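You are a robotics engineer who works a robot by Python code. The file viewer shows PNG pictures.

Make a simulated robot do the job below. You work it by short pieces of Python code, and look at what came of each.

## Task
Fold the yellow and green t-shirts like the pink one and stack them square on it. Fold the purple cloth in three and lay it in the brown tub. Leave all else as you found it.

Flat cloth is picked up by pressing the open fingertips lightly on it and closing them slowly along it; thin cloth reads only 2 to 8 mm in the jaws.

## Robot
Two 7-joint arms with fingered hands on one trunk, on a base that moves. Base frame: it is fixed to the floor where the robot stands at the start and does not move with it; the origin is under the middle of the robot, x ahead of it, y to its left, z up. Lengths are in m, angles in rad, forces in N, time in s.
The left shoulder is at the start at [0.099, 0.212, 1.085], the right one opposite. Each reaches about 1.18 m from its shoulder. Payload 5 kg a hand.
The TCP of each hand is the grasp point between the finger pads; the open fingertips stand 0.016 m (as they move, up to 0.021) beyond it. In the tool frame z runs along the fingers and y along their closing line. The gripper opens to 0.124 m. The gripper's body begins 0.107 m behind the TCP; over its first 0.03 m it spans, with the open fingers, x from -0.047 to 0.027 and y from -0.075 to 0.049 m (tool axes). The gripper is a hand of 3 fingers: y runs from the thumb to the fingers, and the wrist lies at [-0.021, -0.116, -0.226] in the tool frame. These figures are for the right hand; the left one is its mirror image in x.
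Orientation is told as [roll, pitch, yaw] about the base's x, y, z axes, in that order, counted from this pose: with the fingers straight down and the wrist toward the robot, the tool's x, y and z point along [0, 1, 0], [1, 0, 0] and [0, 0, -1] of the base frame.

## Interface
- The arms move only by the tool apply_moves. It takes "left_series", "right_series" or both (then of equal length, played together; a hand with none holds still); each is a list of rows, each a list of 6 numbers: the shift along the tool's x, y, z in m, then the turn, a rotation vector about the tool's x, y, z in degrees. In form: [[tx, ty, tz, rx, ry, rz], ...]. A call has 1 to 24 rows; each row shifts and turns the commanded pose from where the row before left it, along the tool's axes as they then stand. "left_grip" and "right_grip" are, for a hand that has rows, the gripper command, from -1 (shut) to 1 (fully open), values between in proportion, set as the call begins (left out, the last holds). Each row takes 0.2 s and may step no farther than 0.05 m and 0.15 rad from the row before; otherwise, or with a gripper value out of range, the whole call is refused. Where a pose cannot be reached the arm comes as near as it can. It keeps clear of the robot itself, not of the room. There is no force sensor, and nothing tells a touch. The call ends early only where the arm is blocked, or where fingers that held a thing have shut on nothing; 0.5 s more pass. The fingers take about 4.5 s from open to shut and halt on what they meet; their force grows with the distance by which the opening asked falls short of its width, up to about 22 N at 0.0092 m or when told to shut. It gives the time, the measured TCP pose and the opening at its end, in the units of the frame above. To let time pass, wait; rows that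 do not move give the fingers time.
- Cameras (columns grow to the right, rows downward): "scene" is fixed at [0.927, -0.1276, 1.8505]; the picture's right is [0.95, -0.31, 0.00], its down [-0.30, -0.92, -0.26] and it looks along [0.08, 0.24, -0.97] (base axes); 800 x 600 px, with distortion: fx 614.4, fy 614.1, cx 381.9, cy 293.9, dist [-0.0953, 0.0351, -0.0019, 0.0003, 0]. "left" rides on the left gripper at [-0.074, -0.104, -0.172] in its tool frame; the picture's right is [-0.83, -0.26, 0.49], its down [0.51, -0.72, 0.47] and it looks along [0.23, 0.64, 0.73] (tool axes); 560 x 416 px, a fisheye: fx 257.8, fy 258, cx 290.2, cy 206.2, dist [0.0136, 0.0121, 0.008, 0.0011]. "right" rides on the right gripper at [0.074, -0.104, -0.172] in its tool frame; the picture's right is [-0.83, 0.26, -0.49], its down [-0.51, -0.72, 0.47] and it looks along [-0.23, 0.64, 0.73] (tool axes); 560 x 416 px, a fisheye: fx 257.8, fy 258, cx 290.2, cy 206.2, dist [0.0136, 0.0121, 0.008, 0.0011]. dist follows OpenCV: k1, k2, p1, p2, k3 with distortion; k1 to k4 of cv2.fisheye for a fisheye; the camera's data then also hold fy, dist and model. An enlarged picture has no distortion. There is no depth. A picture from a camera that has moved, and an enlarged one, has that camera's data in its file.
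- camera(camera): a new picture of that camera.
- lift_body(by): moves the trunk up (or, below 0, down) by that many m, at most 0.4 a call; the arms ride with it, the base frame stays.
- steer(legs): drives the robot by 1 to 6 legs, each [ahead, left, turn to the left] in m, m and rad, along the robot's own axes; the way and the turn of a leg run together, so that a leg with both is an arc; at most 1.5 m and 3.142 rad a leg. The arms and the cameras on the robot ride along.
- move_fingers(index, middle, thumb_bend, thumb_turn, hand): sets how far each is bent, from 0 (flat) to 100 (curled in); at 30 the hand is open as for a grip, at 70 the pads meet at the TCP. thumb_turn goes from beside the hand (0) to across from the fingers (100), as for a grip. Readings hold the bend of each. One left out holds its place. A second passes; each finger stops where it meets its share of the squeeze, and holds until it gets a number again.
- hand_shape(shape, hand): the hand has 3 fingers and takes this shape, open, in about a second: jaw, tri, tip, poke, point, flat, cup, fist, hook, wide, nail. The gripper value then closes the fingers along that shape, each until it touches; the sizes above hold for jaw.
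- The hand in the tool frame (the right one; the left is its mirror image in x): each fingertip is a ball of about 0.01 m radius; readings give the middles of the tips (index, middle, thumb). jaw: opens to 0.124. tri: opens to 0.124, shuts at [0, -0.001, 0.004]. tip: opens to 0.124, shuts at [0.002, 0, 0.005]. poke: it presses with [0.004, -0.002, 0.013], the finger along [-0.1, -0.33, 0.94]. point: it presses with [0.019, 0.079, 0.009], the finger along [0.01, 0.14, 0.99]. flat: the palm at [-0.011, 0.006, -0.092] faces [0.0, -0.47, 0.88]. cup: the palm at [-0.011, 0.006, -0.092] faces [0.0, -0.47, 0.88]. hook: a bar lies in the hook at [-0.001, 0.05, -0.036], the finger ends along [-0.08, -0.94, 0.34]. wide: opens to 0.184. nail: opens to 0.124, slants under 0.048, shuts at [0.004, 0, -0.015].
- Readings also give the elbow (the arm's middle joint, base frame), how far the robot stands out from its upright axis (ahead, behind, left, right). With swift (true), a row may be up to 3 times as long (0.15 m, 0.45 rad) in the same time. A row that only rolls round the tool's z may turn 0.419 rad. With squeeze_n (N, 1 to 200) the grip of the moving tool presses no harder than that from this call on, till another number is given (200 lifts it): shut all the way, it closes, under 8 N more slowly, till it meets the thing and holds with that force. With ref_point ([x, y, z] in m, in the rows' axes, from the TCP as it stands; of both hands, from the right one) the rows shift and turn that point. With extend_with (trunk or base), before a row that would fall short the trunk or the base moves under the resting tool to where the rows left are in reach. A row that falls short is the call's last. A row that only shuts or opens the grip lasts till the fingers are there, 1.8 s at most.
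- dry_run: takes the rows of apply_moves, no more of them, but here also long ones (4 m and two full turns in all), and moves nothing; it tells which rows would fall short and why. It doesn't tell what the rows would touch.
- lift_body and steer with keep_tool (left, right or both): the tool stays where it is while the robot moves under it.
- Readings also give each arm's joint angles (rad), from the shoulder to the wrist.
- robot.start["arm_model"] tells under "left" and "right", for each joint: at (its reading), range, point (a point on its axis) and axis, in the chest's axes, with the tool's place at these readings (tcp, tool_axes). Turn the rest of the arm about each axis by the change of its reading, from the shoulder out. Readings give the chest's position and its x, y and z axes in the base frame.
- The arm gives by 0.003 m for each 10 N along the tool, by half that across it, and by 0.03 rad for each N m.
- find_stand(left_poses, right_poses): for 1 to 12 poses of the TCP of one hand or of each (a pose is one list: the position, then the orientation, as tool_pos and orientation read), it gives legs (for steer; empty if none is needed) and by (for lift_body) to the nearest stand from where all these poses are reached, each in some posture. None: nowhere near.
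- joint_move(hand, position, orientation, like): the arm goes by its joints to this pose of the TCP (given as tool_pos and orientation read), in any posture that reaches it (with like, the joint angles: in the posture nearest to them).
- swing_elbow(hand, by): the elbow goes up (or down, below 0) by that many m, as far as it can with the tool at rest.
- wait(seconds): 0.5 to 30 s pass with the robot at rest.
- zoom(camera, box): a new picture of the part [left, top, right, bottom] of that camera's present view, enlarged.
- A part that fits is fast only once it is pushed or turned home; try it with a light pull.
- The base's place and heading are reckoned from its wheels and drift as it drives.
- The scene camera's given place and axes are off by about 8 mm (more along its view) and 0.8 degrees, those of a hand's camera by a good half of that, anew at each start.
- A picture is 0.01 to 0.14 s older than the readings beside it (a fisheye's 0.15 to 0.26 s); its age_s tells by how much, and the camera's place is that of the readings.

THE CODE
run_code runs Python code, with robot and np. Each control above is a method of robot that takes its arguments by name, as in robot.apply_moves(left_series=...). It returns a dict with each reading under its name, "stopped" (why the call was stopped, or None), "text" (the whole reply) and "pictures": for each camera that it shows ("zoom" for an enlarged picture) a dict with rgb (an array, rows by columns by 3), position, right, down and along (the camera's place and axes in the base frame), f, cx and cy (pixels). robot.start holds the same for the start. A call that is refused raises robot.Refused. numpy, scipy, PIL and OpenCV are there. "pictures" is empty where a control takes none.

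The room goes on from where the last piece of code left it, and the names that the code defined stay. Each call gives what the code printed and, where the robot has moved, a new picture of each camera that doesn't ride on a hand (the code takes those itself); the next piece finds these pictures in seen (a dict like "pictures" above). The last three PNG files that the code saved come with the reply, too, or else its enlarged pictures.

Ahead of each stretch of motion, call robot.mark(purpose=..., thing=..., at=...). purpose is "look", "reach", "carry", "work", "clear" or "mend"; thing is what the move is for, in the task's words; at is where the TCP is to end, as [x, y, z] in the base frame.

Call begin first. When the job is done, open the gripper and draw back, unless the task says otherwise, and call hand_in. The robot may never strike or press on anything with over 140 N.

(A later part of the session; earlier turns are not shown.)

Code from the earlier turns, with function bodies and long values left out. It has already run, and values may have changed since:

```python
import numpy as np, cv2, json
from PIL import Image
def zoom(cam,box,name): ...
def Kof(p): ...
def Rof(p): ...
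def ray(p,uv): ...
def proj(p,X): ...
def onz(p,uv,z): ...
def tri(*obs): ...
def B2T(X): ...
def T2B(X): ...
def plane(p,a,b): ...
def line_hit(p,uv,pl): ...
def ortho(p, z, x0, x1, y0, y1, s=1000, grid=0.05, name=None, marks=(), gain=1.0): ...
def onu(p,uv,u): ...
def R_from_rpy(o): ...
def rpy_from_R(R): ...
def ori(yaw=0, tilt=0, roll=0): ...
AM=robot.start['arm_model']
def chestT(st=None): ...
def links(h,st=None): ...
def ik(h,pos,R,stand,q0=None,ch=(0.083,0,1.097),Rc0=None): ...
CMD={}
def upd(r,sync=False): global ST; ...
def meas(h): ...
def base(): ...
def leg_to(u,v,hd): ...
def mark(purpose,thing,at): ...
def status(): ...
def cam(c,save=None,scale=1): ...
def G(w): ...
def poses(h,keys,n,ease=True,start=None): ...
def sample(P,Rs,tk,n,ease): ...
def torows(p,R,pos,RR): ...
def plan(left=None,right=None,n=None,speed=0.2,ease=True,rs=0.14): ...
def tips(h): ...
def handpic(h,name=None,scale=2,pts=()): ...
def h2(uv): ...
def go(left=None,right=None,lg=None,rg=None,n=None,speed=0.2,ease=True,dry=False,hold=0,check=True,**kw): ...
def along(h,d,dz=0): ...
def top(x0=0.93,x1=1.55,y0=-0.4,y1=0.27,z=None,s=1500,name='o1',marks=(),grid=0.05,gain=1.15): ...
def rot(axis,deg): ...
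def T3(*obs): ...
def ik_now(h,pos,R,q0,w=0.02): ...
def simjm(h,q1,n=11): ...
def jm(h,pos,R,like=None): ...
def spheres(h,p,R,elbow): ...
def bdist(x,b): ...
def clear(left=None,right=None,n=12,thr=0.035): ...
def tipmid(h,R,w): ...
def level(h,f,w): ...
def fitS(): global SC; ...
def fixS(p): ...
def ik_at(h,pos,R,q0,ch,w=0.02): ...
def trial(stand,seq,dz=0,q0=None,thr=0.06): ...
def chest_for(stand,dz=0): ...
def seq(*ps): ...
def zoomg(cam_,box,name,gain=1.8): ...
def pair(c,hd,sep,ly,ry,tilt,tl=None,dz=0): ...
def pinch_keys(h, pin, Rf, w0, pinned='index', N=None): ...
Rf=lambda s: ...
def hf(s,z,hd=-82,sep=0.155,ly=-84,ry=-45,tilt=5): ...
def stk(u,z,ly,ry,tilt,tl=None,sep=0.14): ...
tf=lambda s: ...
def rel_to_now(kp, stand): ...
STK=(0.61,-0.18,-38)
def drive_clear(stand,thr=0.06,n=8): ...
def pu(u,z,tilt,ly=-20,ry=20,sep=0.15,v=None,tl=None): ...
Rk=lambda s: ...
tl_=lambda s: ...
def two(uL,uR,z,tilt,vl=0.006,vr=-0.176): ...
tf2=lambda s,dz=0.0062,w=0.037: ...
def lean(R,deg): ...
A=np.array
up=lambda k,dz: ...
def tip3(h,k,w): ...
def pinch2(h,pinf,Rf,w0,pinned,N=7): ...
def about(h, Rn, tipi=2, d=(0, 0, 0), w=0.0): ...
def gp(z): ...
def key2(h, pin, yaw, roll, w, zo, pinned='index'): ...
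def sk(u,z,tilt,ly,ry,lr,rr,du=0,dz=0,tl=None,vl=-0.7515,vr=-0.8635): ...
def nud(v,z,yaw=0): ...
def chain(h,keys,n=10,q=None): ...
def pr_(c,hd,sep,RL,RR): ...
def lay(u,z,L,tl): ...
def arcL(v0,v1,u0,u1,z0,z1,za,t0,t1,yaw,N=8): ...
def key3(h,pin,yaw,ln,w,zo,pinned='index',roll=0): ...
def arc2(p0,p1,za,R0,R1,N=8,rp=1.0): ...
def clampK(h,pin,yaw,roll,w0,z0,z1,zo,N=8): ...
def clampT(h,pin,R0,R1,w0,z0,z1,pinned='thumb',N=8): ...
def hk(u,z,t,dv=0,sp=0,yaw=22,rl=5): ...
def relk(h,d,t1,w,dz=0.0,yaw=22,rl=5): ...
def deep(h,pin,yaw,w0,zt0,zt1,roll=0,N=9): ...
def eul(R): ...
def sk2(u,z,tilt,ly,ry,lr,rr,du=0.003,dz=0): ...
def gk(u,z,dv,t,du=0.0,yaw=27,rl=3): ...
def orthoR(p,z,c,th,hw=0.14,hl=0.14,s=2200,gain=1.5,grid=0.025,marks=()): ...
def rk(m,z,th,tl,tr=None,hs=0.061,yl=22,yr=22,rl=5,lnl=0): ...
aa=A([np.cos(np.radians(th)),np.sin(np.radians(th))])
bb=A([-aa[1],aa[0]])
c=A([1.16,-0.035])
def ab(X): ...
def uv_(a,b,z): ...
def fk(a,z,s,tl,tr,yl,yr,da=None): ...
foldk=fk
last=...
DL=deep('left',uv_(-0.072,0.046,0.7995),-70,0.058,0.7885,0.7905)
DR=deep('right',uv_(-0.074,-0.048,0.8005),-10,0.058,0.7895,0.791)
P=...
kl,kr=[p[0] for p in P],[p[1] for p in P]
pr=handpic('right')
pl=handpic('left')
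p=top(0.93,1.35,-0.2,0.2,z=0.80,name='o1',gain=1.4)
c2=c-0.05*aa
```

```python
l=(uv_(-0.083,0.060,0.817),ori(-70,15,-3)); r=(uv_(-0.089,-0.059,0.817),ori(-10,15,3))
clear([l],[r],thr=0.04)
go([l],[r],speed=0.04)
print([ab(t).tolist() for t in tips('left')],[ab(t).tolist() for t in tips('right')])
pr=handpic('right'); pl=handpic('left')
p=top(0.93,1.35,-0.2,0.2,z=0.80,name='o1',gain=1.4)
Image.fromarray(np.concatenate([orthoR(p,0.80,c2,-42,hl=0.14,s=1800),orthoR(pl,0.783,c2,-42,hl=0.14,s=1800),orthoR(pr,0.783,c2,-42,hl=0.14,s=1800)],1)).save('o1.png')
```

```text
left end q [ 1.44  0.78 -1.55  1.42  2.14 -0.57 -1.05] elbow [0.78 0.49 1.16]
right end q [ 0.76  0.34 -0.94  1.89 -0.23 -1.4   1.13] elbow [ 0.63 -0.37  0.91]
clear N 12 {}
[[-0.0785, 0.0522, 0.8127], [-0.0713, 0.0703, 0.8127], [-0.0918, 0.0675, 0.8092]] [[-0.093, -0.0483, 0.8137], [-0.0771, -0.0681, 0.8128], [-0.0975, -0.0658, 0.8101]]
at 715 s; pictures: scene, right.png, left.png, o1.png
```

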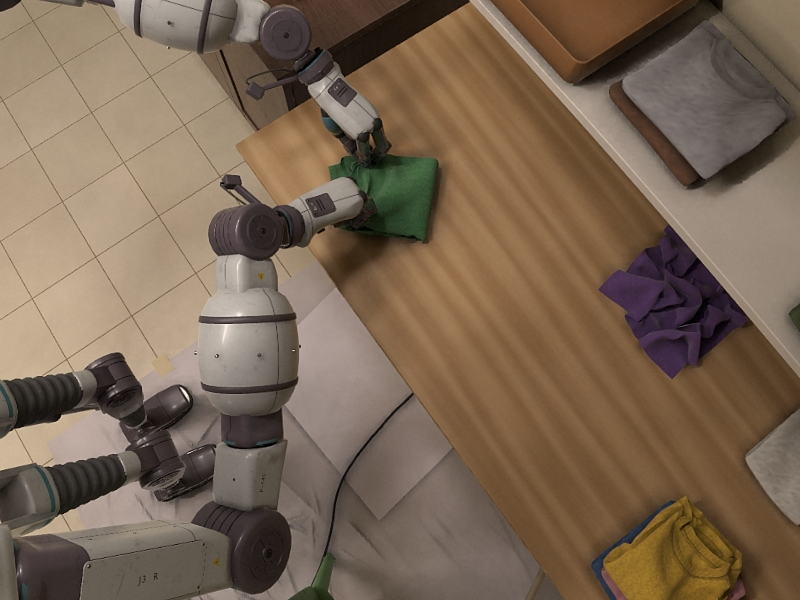

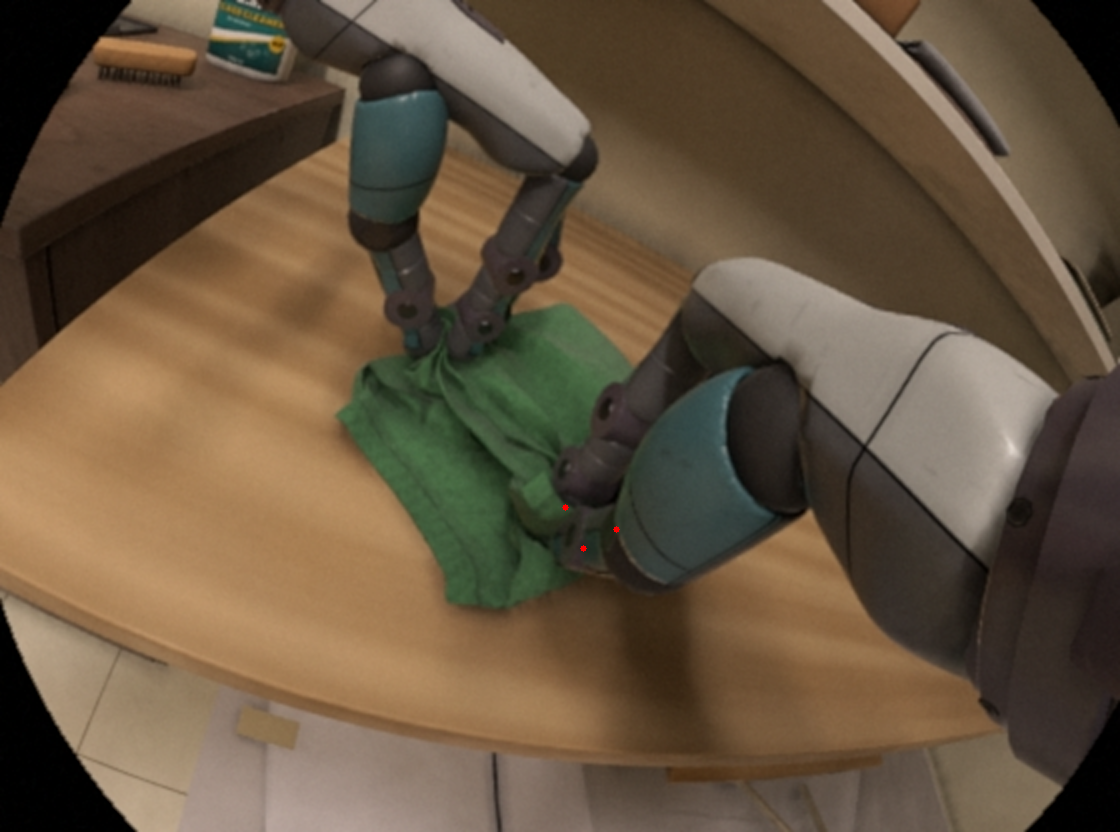

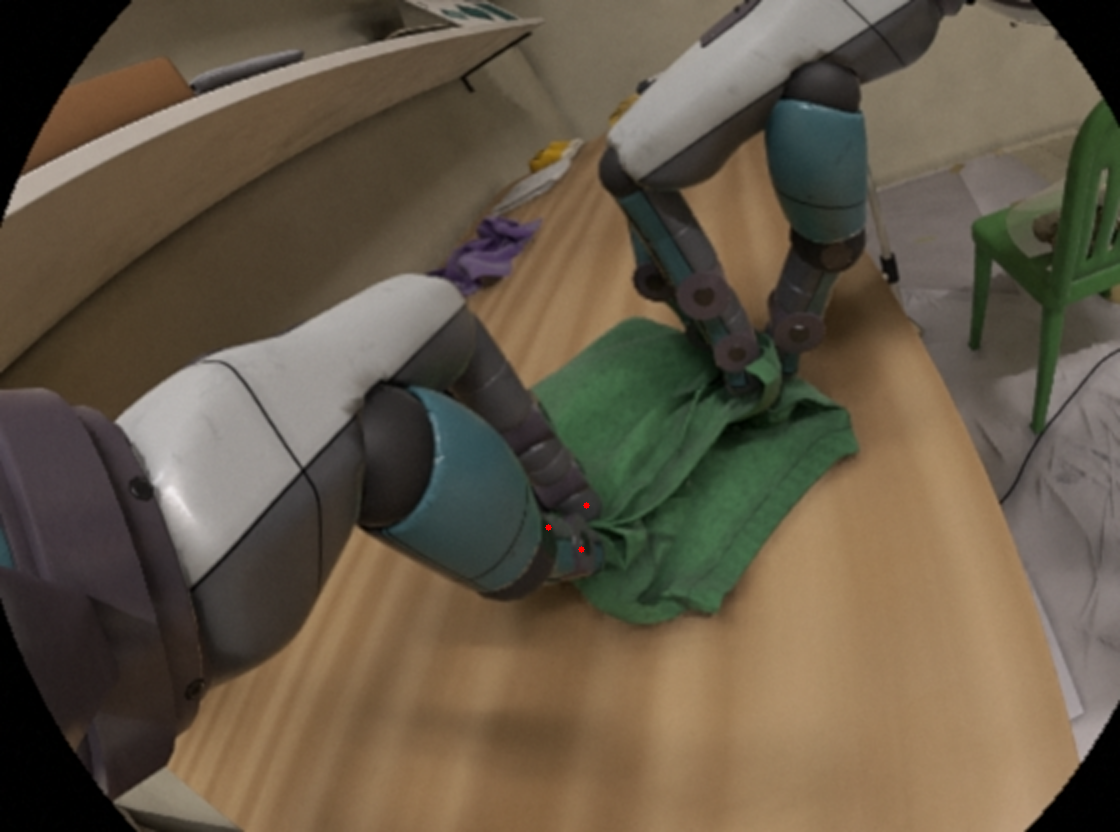

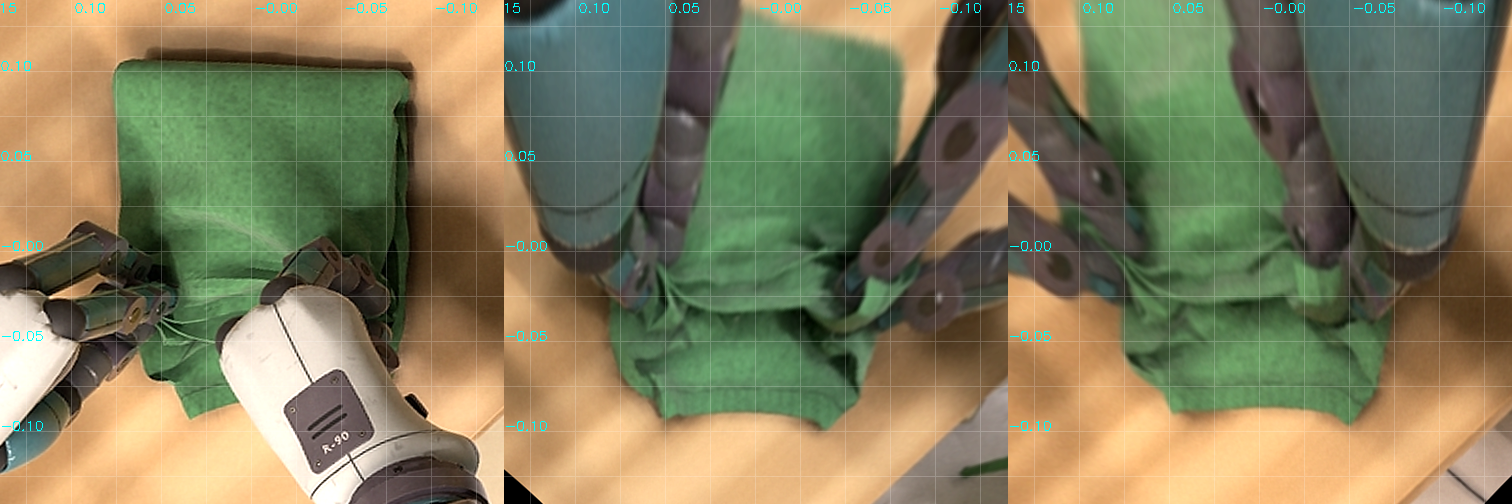

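```python
def relk2(h,yaw,d,t0_,t1,w,dz,rl):
    t0=tip3(h,CMD[h],0.0)[0]; ks=[]
    for s in np.linspace(0,1,7)[1:]:
        R=ori(yaw,t0_+(t1-t0_)*s,rl); ks.append((t0+A(d)*s**1.5+A([0,0,dz*s])-tip3(h,(np.zeros(3),R),w*s)[0],R))
    return ks
kl=relk2('left',-70,np.r_[-0.02*aa+0.001*bb,0],15,3,0.03,-0.002,-3); kr=relk2('right',-10,np.r_[-0.014*aa-0.001*bb,0],15,3,0.03,-0.002,3)
print([ab(t).tolist() for t in tip3('left',kl[-1],0.03)],[ab(t).tolist() for t in tip3('right',kr[-1],0.03)])
DL=deep('left',uv_(-0.074,0.044,0.7995),-70,0.058,0.7885,0.7905); DR=deep('right',uv_(-0.084,-0.042,0.8005),-10,0.058,0.7895,0.791)
hl,hr=up(DL[0][0],0.05),up(DR[0][0],0.05)
clear(kl+[up(kl[-1],0.02),hl],kr+[up(kr[-1],0.02),hr],thr=0.035)
mark('clear','green t-shirt hem',hl[0])
go(kl,kr,lg=G(0.03),rg=G(0.03),n=6,ease=False,hold=1)
go([up(kl[-1],0.02),hl],[up(kr[-1],0.02),hr],lg=G(0.058),rg=G(0.058),speed=0.06)
pr=handpic('right'); pl=handpic('left')
p=top(0.93,1.35,-0.2,0.2,z=0.80,name='o1',gain=1.4)
Image.fromarray(np.concatenate([orthoR(p,0.80,c2,-42,hl=0.14,s=1800),orthoR(pl,0.783,c2,-42,hl=0.14,s=1800,marks=tip3('left',DL[0][0],0.058)),orthoR(pr,0.783,c2,-42,hl=0.14,s=1800,marks=tip3('right',DR[0][0],0.058))],1)).save('o1.png')
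```

```text
[[-0.0978, 0.0477, 0.8134], [-0.086, 0.0698, 0.8119], [-0.1375, 0.0792, 0.8115]] [[-0.0987, -0.0465, 0.8134], [-0.0855, -0.0675, 0.8119], [-0.1363, -0.0806, 0.8115]]
left end q [ 1.58  0.83 -1.67  1.54  1.96 -0.55 -0.83] elbow [0.78 0.51 1.21]
right end q [ 0.8   0.31 -0.93  1.95 -0.13 -1.59  1.05] elbow [ 0.65 -0.36  0.92]
clear N 12 {}
at 718 s; pictures: scene, right.png, left.png, o1.png
```

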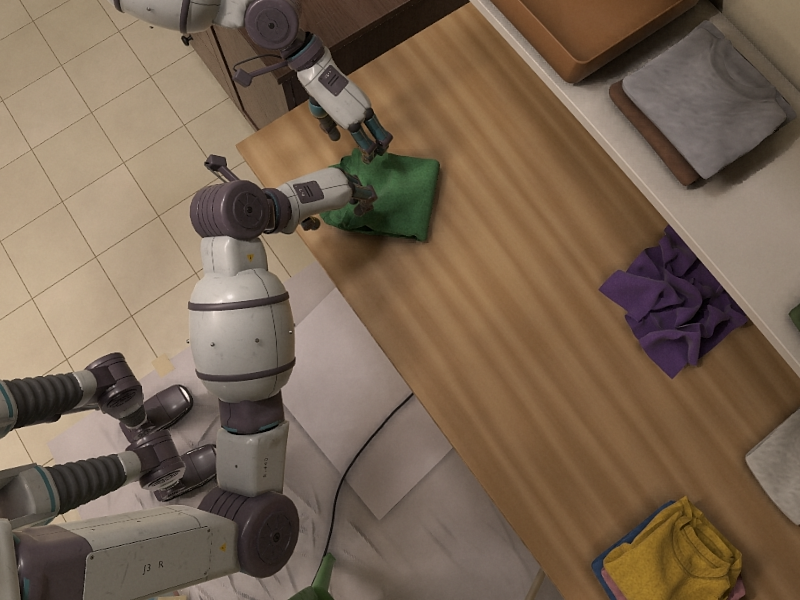

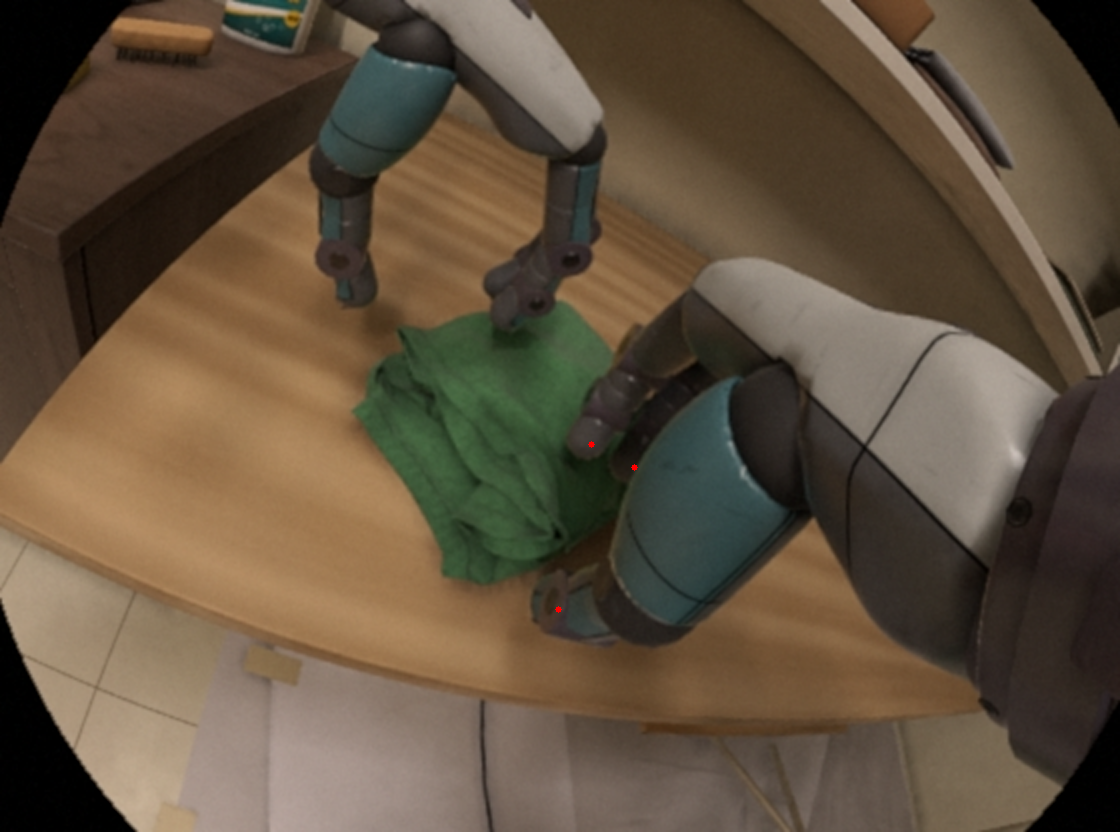

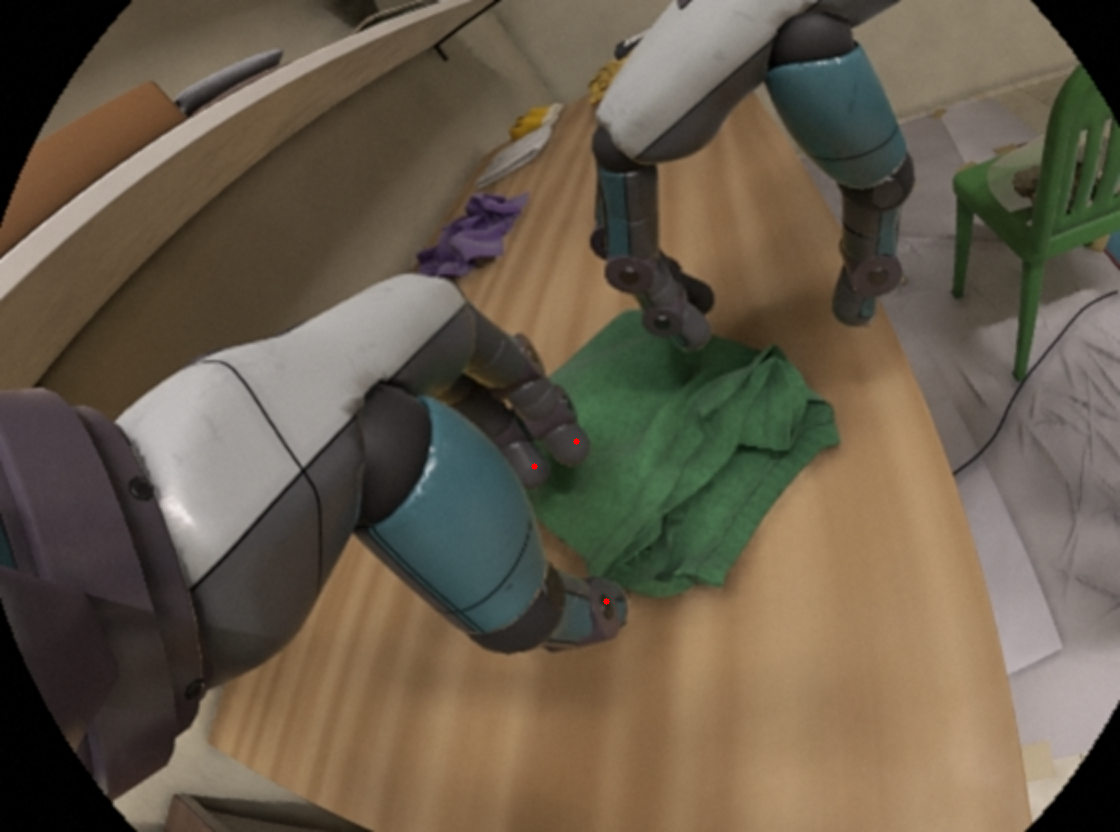

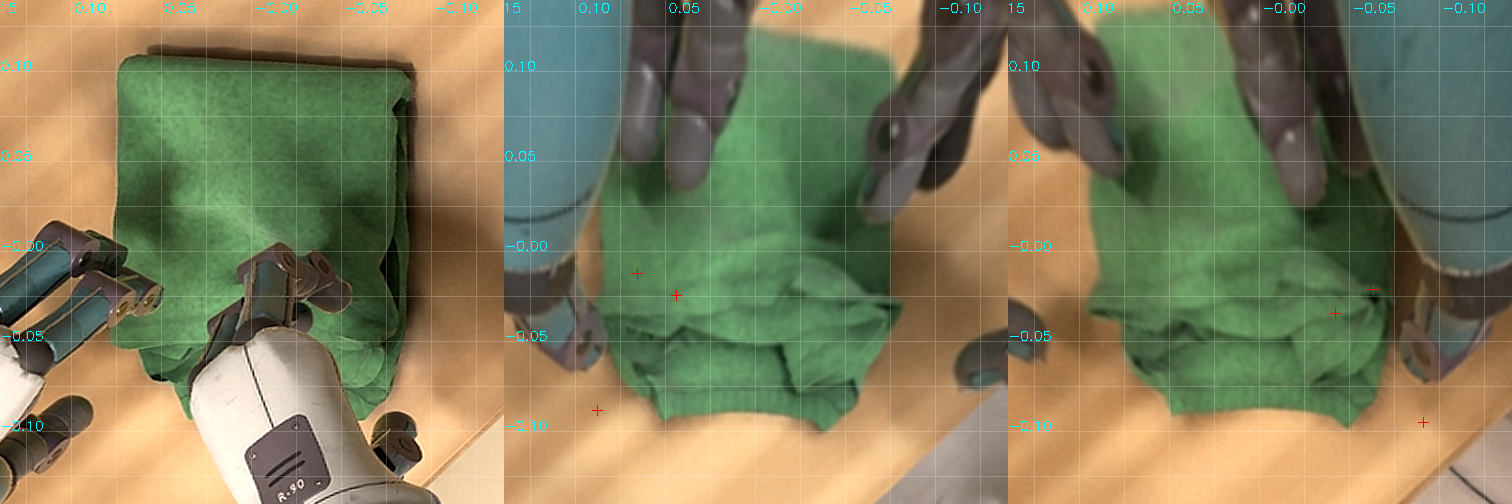

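```python
WL,WR=0.066,0.07
DL=deep('left',uv_(-0.064,0.041,0.8005),-67,WL,0.7885,0.7905,roll=-3,N=11); DR=deep('right',uv_(-0.069,-0.040,0.8015),-18,WR,0.7895,0.791,roll=3,N=11)
KL=[d[0] for d in DL]; KR=[d[0] for d in DR]
for h,K,w in(('left',KL,WL),('right',KR,WR)): print([ab(t).tolist() for t in tip3(h,K[0],w)],tip3(h,K[0],w)[2],[ab(t).tolist() for t in tip3(h,K[-1],0)])
print(DL[-1][1],DR[-1][1])
clear([KL[0],KL[-1]],[KR[0],KR[-1]],thr=0.05,n=16); print(go([KL[0],KL[-1]],[KR[0],KR[-1]],dry=True,n=16))
Image.fromarray(np.concatenate([orthoR(pl,0.783,c2,-42,hl=0.14,s=2400,marks=np.r_[tip3('left',KL[0],WL),tip3('left',KL[-1],0)[2:]]),orthoR(pr,0.783,c2,-42,hl=0.14,s=2400,marks=np.r_[tip3('right',KR[0],WR),tip3('right',KR[-1],0)[2:]])],1)).save('o1.png')
zr=zoomg('right',[170,150,320,300],'zr',1.8); zl=zoomg('left',[270,150,430,310],'zl',1.8)
```

```text
[[-0.064, 0.041, 0.8005], [-0.0532, 0.0635, 0.799], [-0.1374, 0.0852, 0.7885]] [1.1149 0.1202 0.7885] [[-0.064, 0.041, 0.8005], [-0.0527, 0.0633, 0.7992], [-0.0759, 0.0565, 0.7905]]
[[-0.0689, -0.04, 0.8015], [-0.0587, -0.0628, 0.8], [-0.1468, -0.0846, 0.7895]] [0.9943 0.0004 0.7895] [[-0.0689, -0.04, 0.8015], [-0.0581, -0.0624, 0.8002], [-0.0809, -0.0552, 0.791]]
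32.06088401349077 33.72763283238656
left end q [ 1.11  0.75 -1.17  1.35  2.39 -0.58 -1.48] elbow [0.73 0.48 1.07]
right end q [ 0.73  0.32 -1.08  1.78 -0.69 -1.37  1.42] elbow [ 0.61 -0.36  0.9 ]
clear N 16 {('left', 'thumbbase', 'table'): (0.035, 15), ('right', 'thumbbase', 'table'): (0.033, 15)}
N 16 ['every row is in reach']
True
at 718 s; pictures: scene, o1.png, zr.png, zl.png
```

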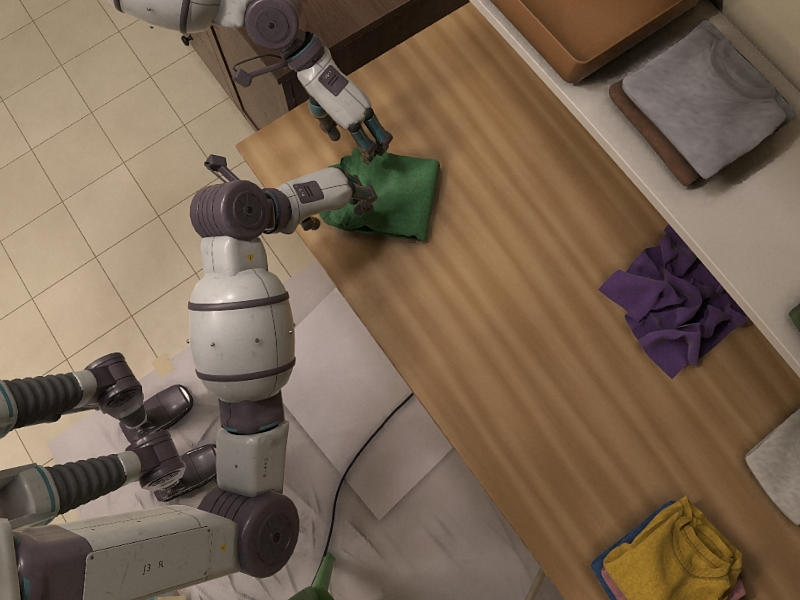

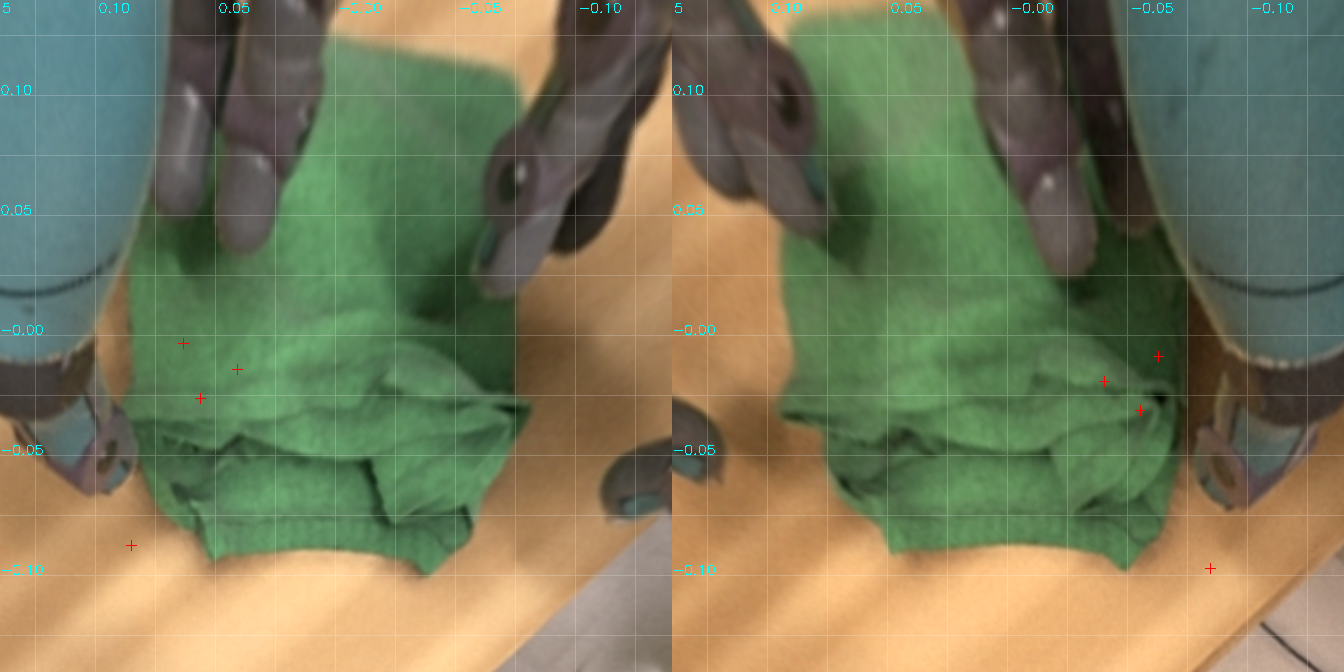

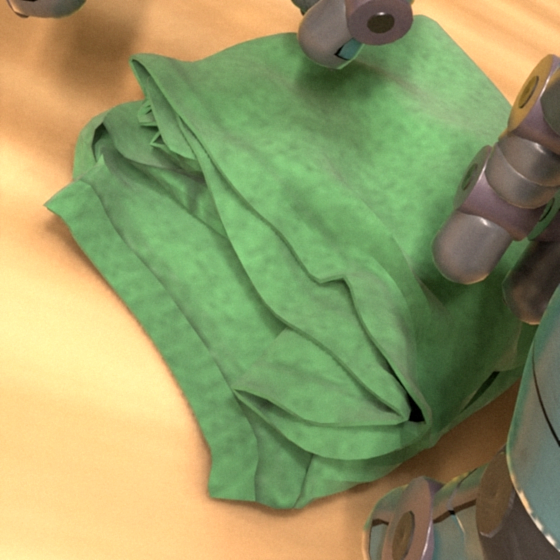

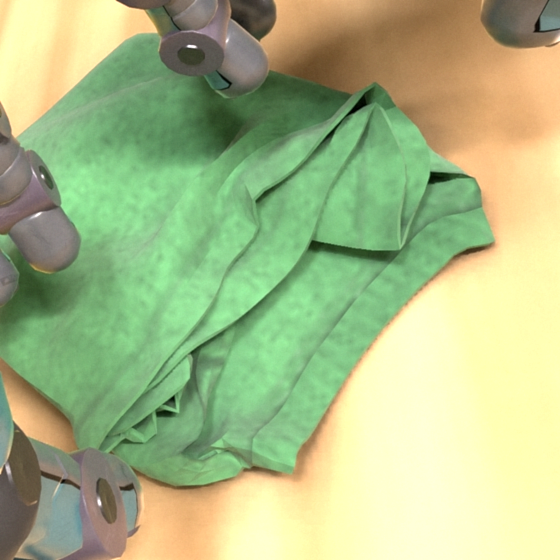

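```python
mark('reach','green t-shirt shoulders',KL[0][0])
off=np.r_[0.007*aa,0.028]
go([(KL[0][0]+off,KL[0][1]),KL[0]],[(KR[0][0]+off,KR[0][1]),KR[0]],lg=G(WL),rg=G(WR),speed=0.06)
print([ab(t).tolist() for t in tips('left')],[ab(t).tolist() for t in tips('right')])
pr=handpic('right'); pl=handpic('left')
```

```text
[[-0.0651, 0.0397, 0.8014], [-0.0538, 0.0614, 0.7996], [-0.1367, 0.0839, 0.7899]] [[-0.0685, -0.0405, 0.8025], [-0.0582, -0.0628, 0.8003], [-0.1479, -0.0843, 0.7913]]
at 720 s; pictures: scene, right.png, left.png
```

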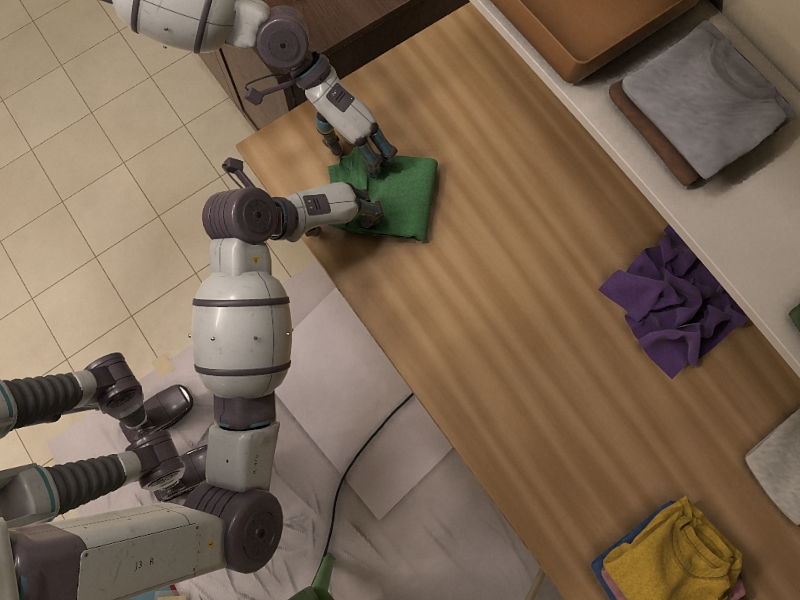

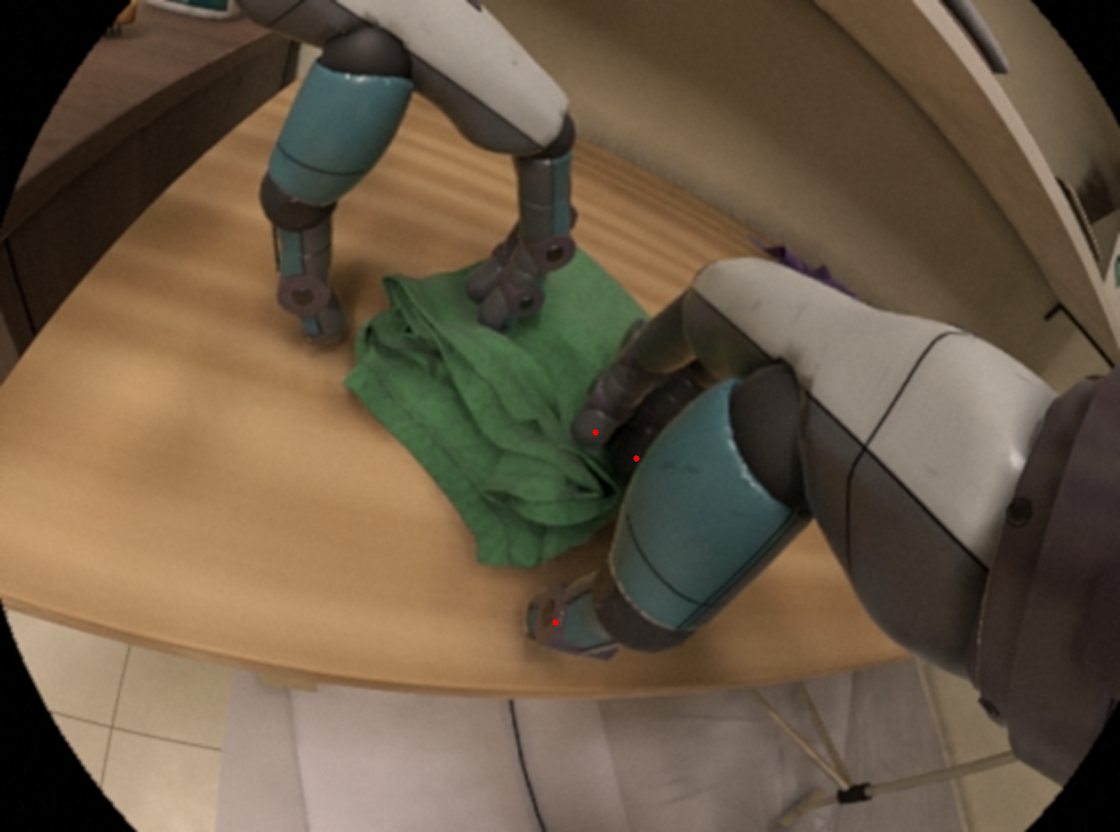

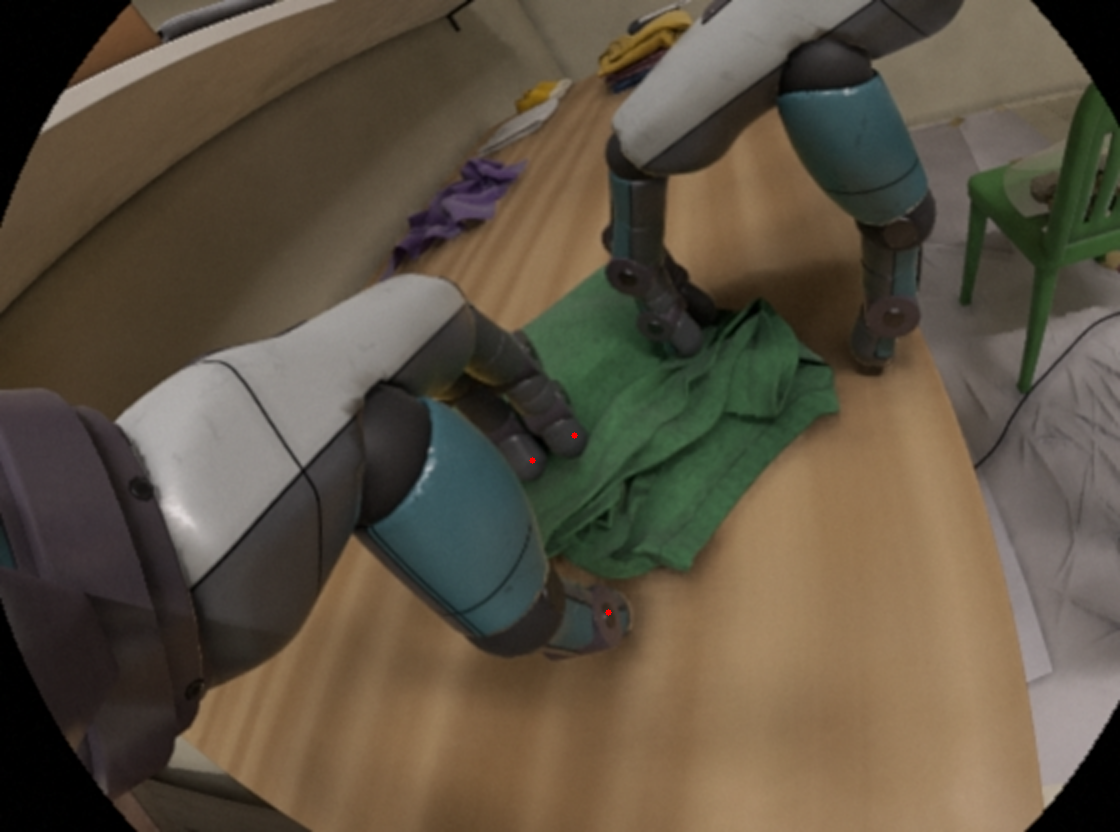

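```python
go(KL[1:],KR[1:],lg=-1,rg=-1,n=13,ease=False,hold=3)
status(); print([ab(t).tolist() for t in tips('left')],[ab(t).tolist() for t in tips('right')])
d=np.r_[0.006*aa,0.04]
kl=(CMD['left'][0]+d+np.r_[0.002*bb,0],ori(-66,20,-3)); kr=(CMD['right'][0]+d-np.r_[0.002*bb,0],ori(-16,20,3))
mark('carry','green t-shirt',A([1.18,-0.82,0.87]))
go([kl],[kr],speed=0.06)
status()
zr=zoomg('right',[150,120,300,270],'zr',2.2); zl=zoomg('left',[290,130,440,290],'zl',2.0); zr2=zoomg('right',[220,210,330,310],'zr2',2.0)
```

```text
t 723.3 base [ 0.384 -0.017 -2.865] chest [ 0.4088 -0.0171  1.3261]
left tcp [1.1432 0.0522 0.8006] err [-0.001   0.0004  0.0017] rot err [-0. -0. -0.] w 0.0 elbow [0.73 0.48 1.07] q [ 1.11  0.75 -1.17  1.35  2.38 -0.58 -1.47] bend [70.0, 70.0, 67.0, 100.0]
right tcp [ 1.0681 -0.0229  0.8037] err [-0.0008  0.0011  0.0042] rot err [0.006 0.003 0.002] w 0.0 elbow [ 0.61 -0.36  0.9 ] q [ 0.73  0.32 -1.07  1.79 -0.68 -1.37  1.41] bend [67.0, 71.0, 68.0, 100.0]
[[-0.0682, 0.0392, 0.8004], [-0.0568, 0.0639, 0.7973], [-0.0816, 0.0572, 0.7884]] [[-0.0739, -0.0377, 0.8027], [-0.0625, -0.0634, 0.8022], [-0.0874, -0.0554, 0.7918]]
t 725.4 base [ 0.384 -0.017 -2.865] chest [ 0.4101 -0.0171  1.3267]
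left tcp [1.1492 0.0484 0.8387] err [-0.0008 -0.0009 -0.0002] rot err [-0.005  0.004 -0.003] w 0.0 elbow [0.78 0.49 1.15] q [ 1.41  0.79 -1.49  1.45  2.17 -0.49 -1.05] bend [70.0, 71.0, 68.0, 100.0]
right tcp [ 1.0724 -0.0293  0.8399] err [0.0004 0.0003 0.0004] rot err [-0.     0.     0.001] w 0.0 elbow [ 0.64 -0.37  0.92] q [ 0.79  0.32 -0.96  1.88 -0.34 -1.46  1.21] bend [68.0, 71.0, 68.0, 100.0]
at 726 s; pictures: scene, zr.png, zl.png, zr2.png
```

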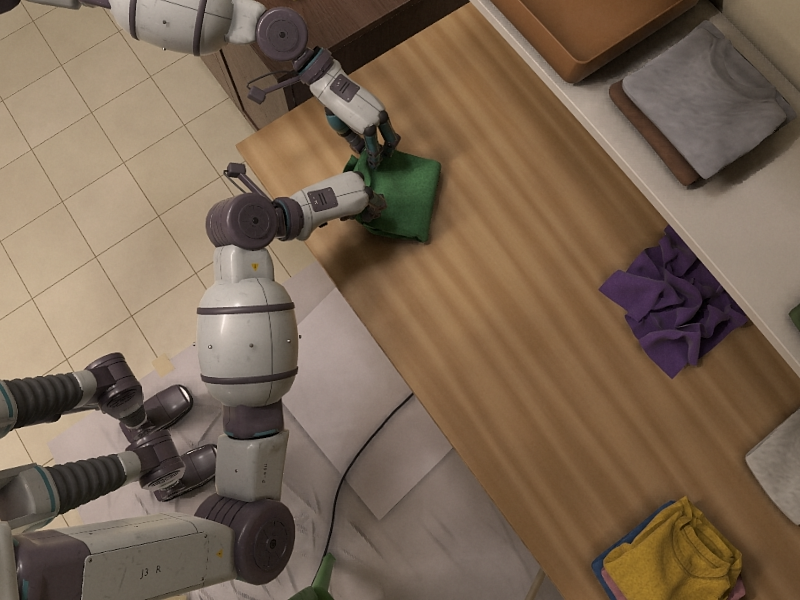

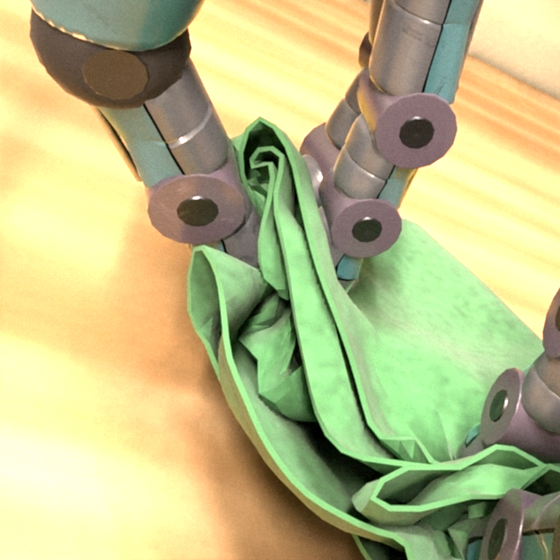

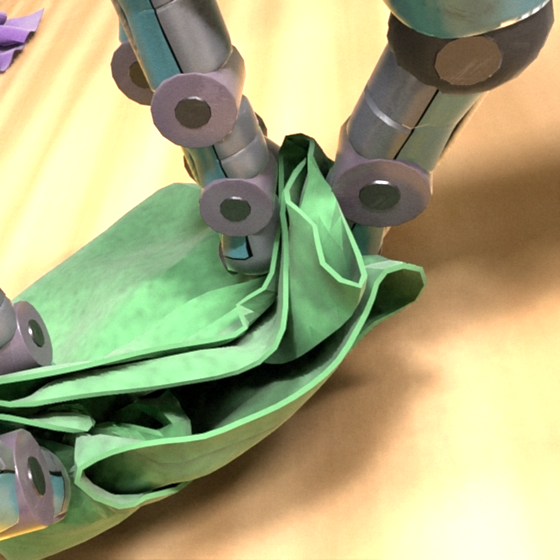

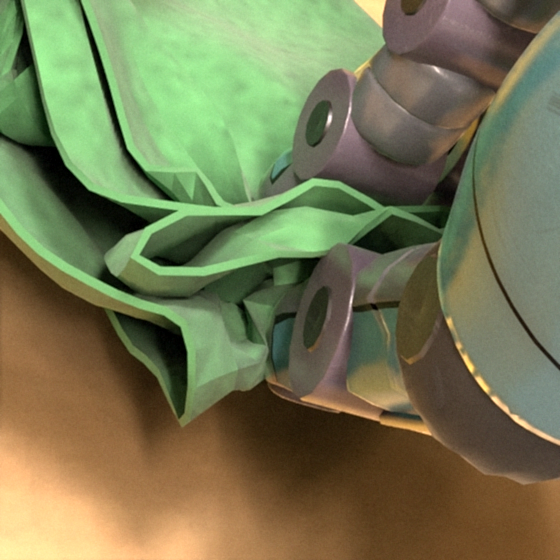

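```python
bl,br=ab(CMD['left'][0])[1],ab(CMD['right'][0])[1]; al,ar=ab(CMD['left'][0])[0],ab(CMD['right'][0])[0]; print(al,bl,ar,br)
kl=[(uv_(al+0.022,bl+0.001,0.888),ori(-64,18,-3)),(uv_(al+0.055,bl+0.002,0.932),ori(-60,16,-4))]
kr=[(uv_(ar+0.024,br-0.001,0.888),ori(-16,19,3)),(uv_(ar+0.059,br-0.002,0.932),ori(-14,18,4))]
clear(kl,kr,thr=0.04)
go(kl,kr,speed=0.06)
status()
pr=handpic('right'); pl=handpic('left')
```

```text
-0.0639 0.0559 -0.069 -0.0548
left end q [ 1.69  0.73 -1.7   1.48  2.   -0.45 -0.61] elbow [0.82 0.47 1.24]
right end q [ 0.9   0.37 -0.84  1.94 -0.12 -1.5   1.07] elbow [ 0.68 -0.39  0.95]
clear N 12 {}
t 731.2 base [ 0.384 -0.017 -2.865] chest [ 0.4098 -0.017   1.3268]
left tcp [1.1914 0.0135 0.9307] err [-0.0008 -0.0005 -0.0013] rot err [ 0.     0.004 -0.002] w 0.0 elbow [0.82 0.47 1.24] q [ 1.69  0.73 -1.7   1.48  2.01 -0.45 -0.62] bend [70.0, 71.0, 68.0, 100.0]
right tcp [ 1.1141 -0.0701  0.9317] err [-0.0004  0.0005 -0.0003] rot err [ 0.     0.    -0.003] w 0.0 elbow [ 0.68 -0.39  0.95] q [ 0.9   0.37 -0.83  1.94 -0.12 -1.5   1.06] bend [68.0, 71.0, 68.0, 100.0]
at 731 s; pictures: scene, right.png, left.png
```

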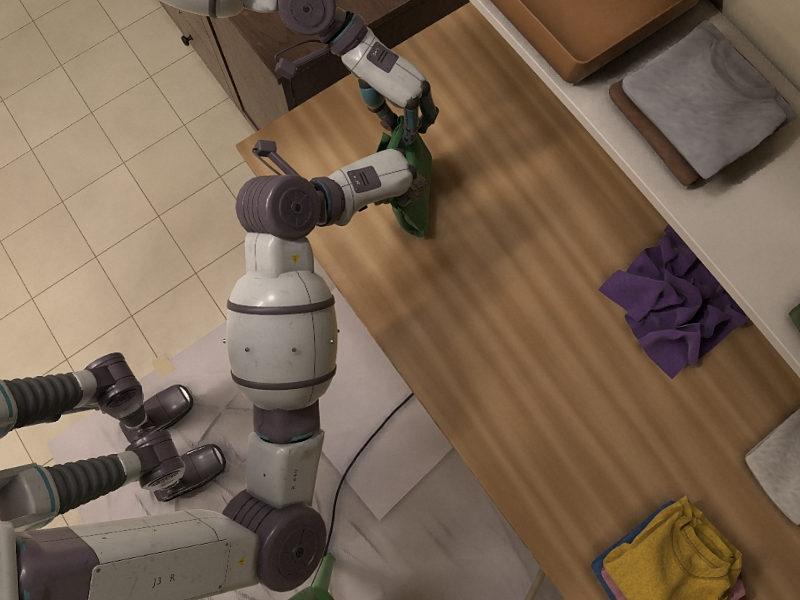

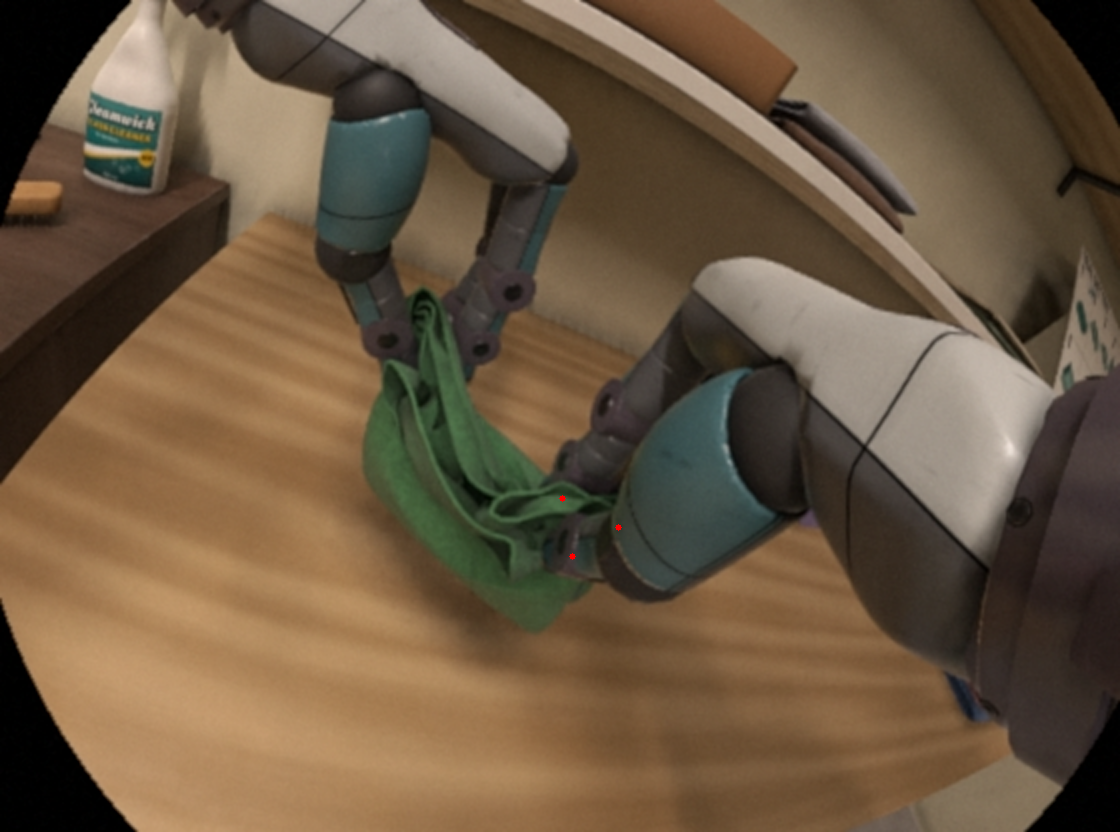

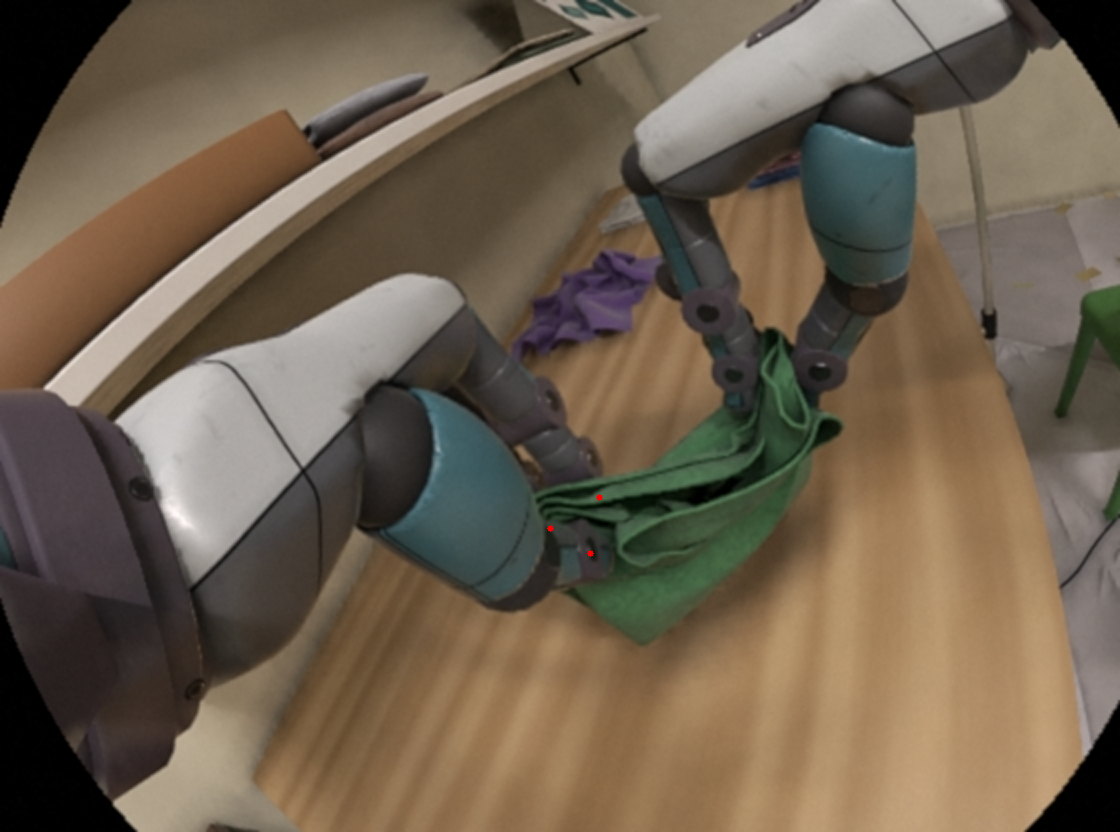

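```python
VL,VR=-0.764,-0.877
SQ=[sk2(1.02,1.01,8,-26,0,-15,2),sk2(1.055,0.958,2,-24,4,-16,3),sk2(1.105,0.915,-6,-22,14,-18,5),sk2(1.148,0.882,-14,-20,22,-19,7),sk2(1.172,0.865,-20,-18,26,-20,8)]
trial(STK,SQ); C0=rel_to_now(SQ[0],STK)
def midk(m,z,th,tl,tr,yl,yr,rl,rr,hs=0.057):
    b=A([-np.sin(np.radians(th)),np.cos(np.radians(th))])
    return (np.r_[A(m)+hs*b,z],ori(th+yl,tl,rl)),(np.r_[A(m)-hs*b,z],ori(th+yr,tr,rr))
P=[midk((1.145,-0.05),0.972,-32,8,15,-20,24,-6,4),midk((1.125,-0.14),1.0,-5,6,11,-23,14,-11,4),C0]
kl,kr=[p[0] for p in P],[p[1] for p in P]
for i in range(3): clear(kl[:i+1],kr[:i+1],thr=0.04,n=16)
print(go(kl,kr,dry=True,n=24))
```

```text
stand (0.61, -0.18, -38) 0
0  | l e0.001 q2 0.21 q4 1.83 q6 -1.61 elb [ 1.17 -0.26  1.15] {} | r e0.001 q2 0.69 q4 1.74 q6 -1.35 elb [ 0.51 -0.75  1.02] {'pole': (0.059, 'wrist')} (0.034, 'cam', 'cam')
1  | l e0.000 q2 0.25 q4 1.73 q6 -1.50 elb [ 1.17 -0.24  1.12] {} | r e0.000 q2 0.62 q4 1.57 q6 -1.38 elb [ 0.56 -0.75  1.02] {} (0.036, 'cam', 'cam')
2  | l e0.000 q2 0.28 q4 1.60 q6 -1.37 elb [ 1.17 -0.22  1.11] {} | r e0.000 q2 0.50 q4 1.28 q6 -1.48 elb [ 0.64 -0.74  1.04] {} (0.05, 'cam', 'cam')
3  | l e0.000 q2 0.29 q4 1.45 q6 -1.29 elb [ 1.17 -0.21  1.1 ] {} | r e0.000 q2 0.37 q4 0.97 q6 -1.53 elb [ 0.72 -0.73  1.08] {} (0.05, 'cam', 'cam')
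4  | l e0.000 q2 0.28 q4 1.34 q6 -1.26 elb [ 1.16 -0.22  1.1 ] {} | r e0.000 q2 0.27 q4 0.73 q6 -1.53 elb [ 0.78 -0.72  1.12] {} (0.044, 'cam', 'cam')
left end q [ 1.95  0.69 -1.96  1.58  1.77 -0.43 -0.07] elbow [0.84 0.45 1.33]
right end q [ 0.94  0.44 -0.77  1.99  0.09 -1.49  0.95] elbow [ 0.69 -0.42  0.97]
clear N 16 {}
left end q [ 1.95  0.62 -1.89  1.8   0.96 -0.66  1.14] elbow [0.86 0.42 1.33]
right end q [ 0.97  0.68 -0.63  1.98  0.57 -1.27  0.61] elbow [ 0.66 -0.52  1.03]
clear N 16 {}
left end q [ 1.78  0.21 -1.7   1.83  0.6  -1.47  2.  ] elbow [0.91 0.24 1.26]
right end q [ 1.    0.91 -0.53  1.74  1.27 -1.11 -0.19] elbow [ 0.62 -0.61  1.1 ]
clear N 16 {('LR', 'cam', 'cam'): (0.034, 15)}
N 24 ['every row is in reach']
True
at 731 s; pictures: scene
```

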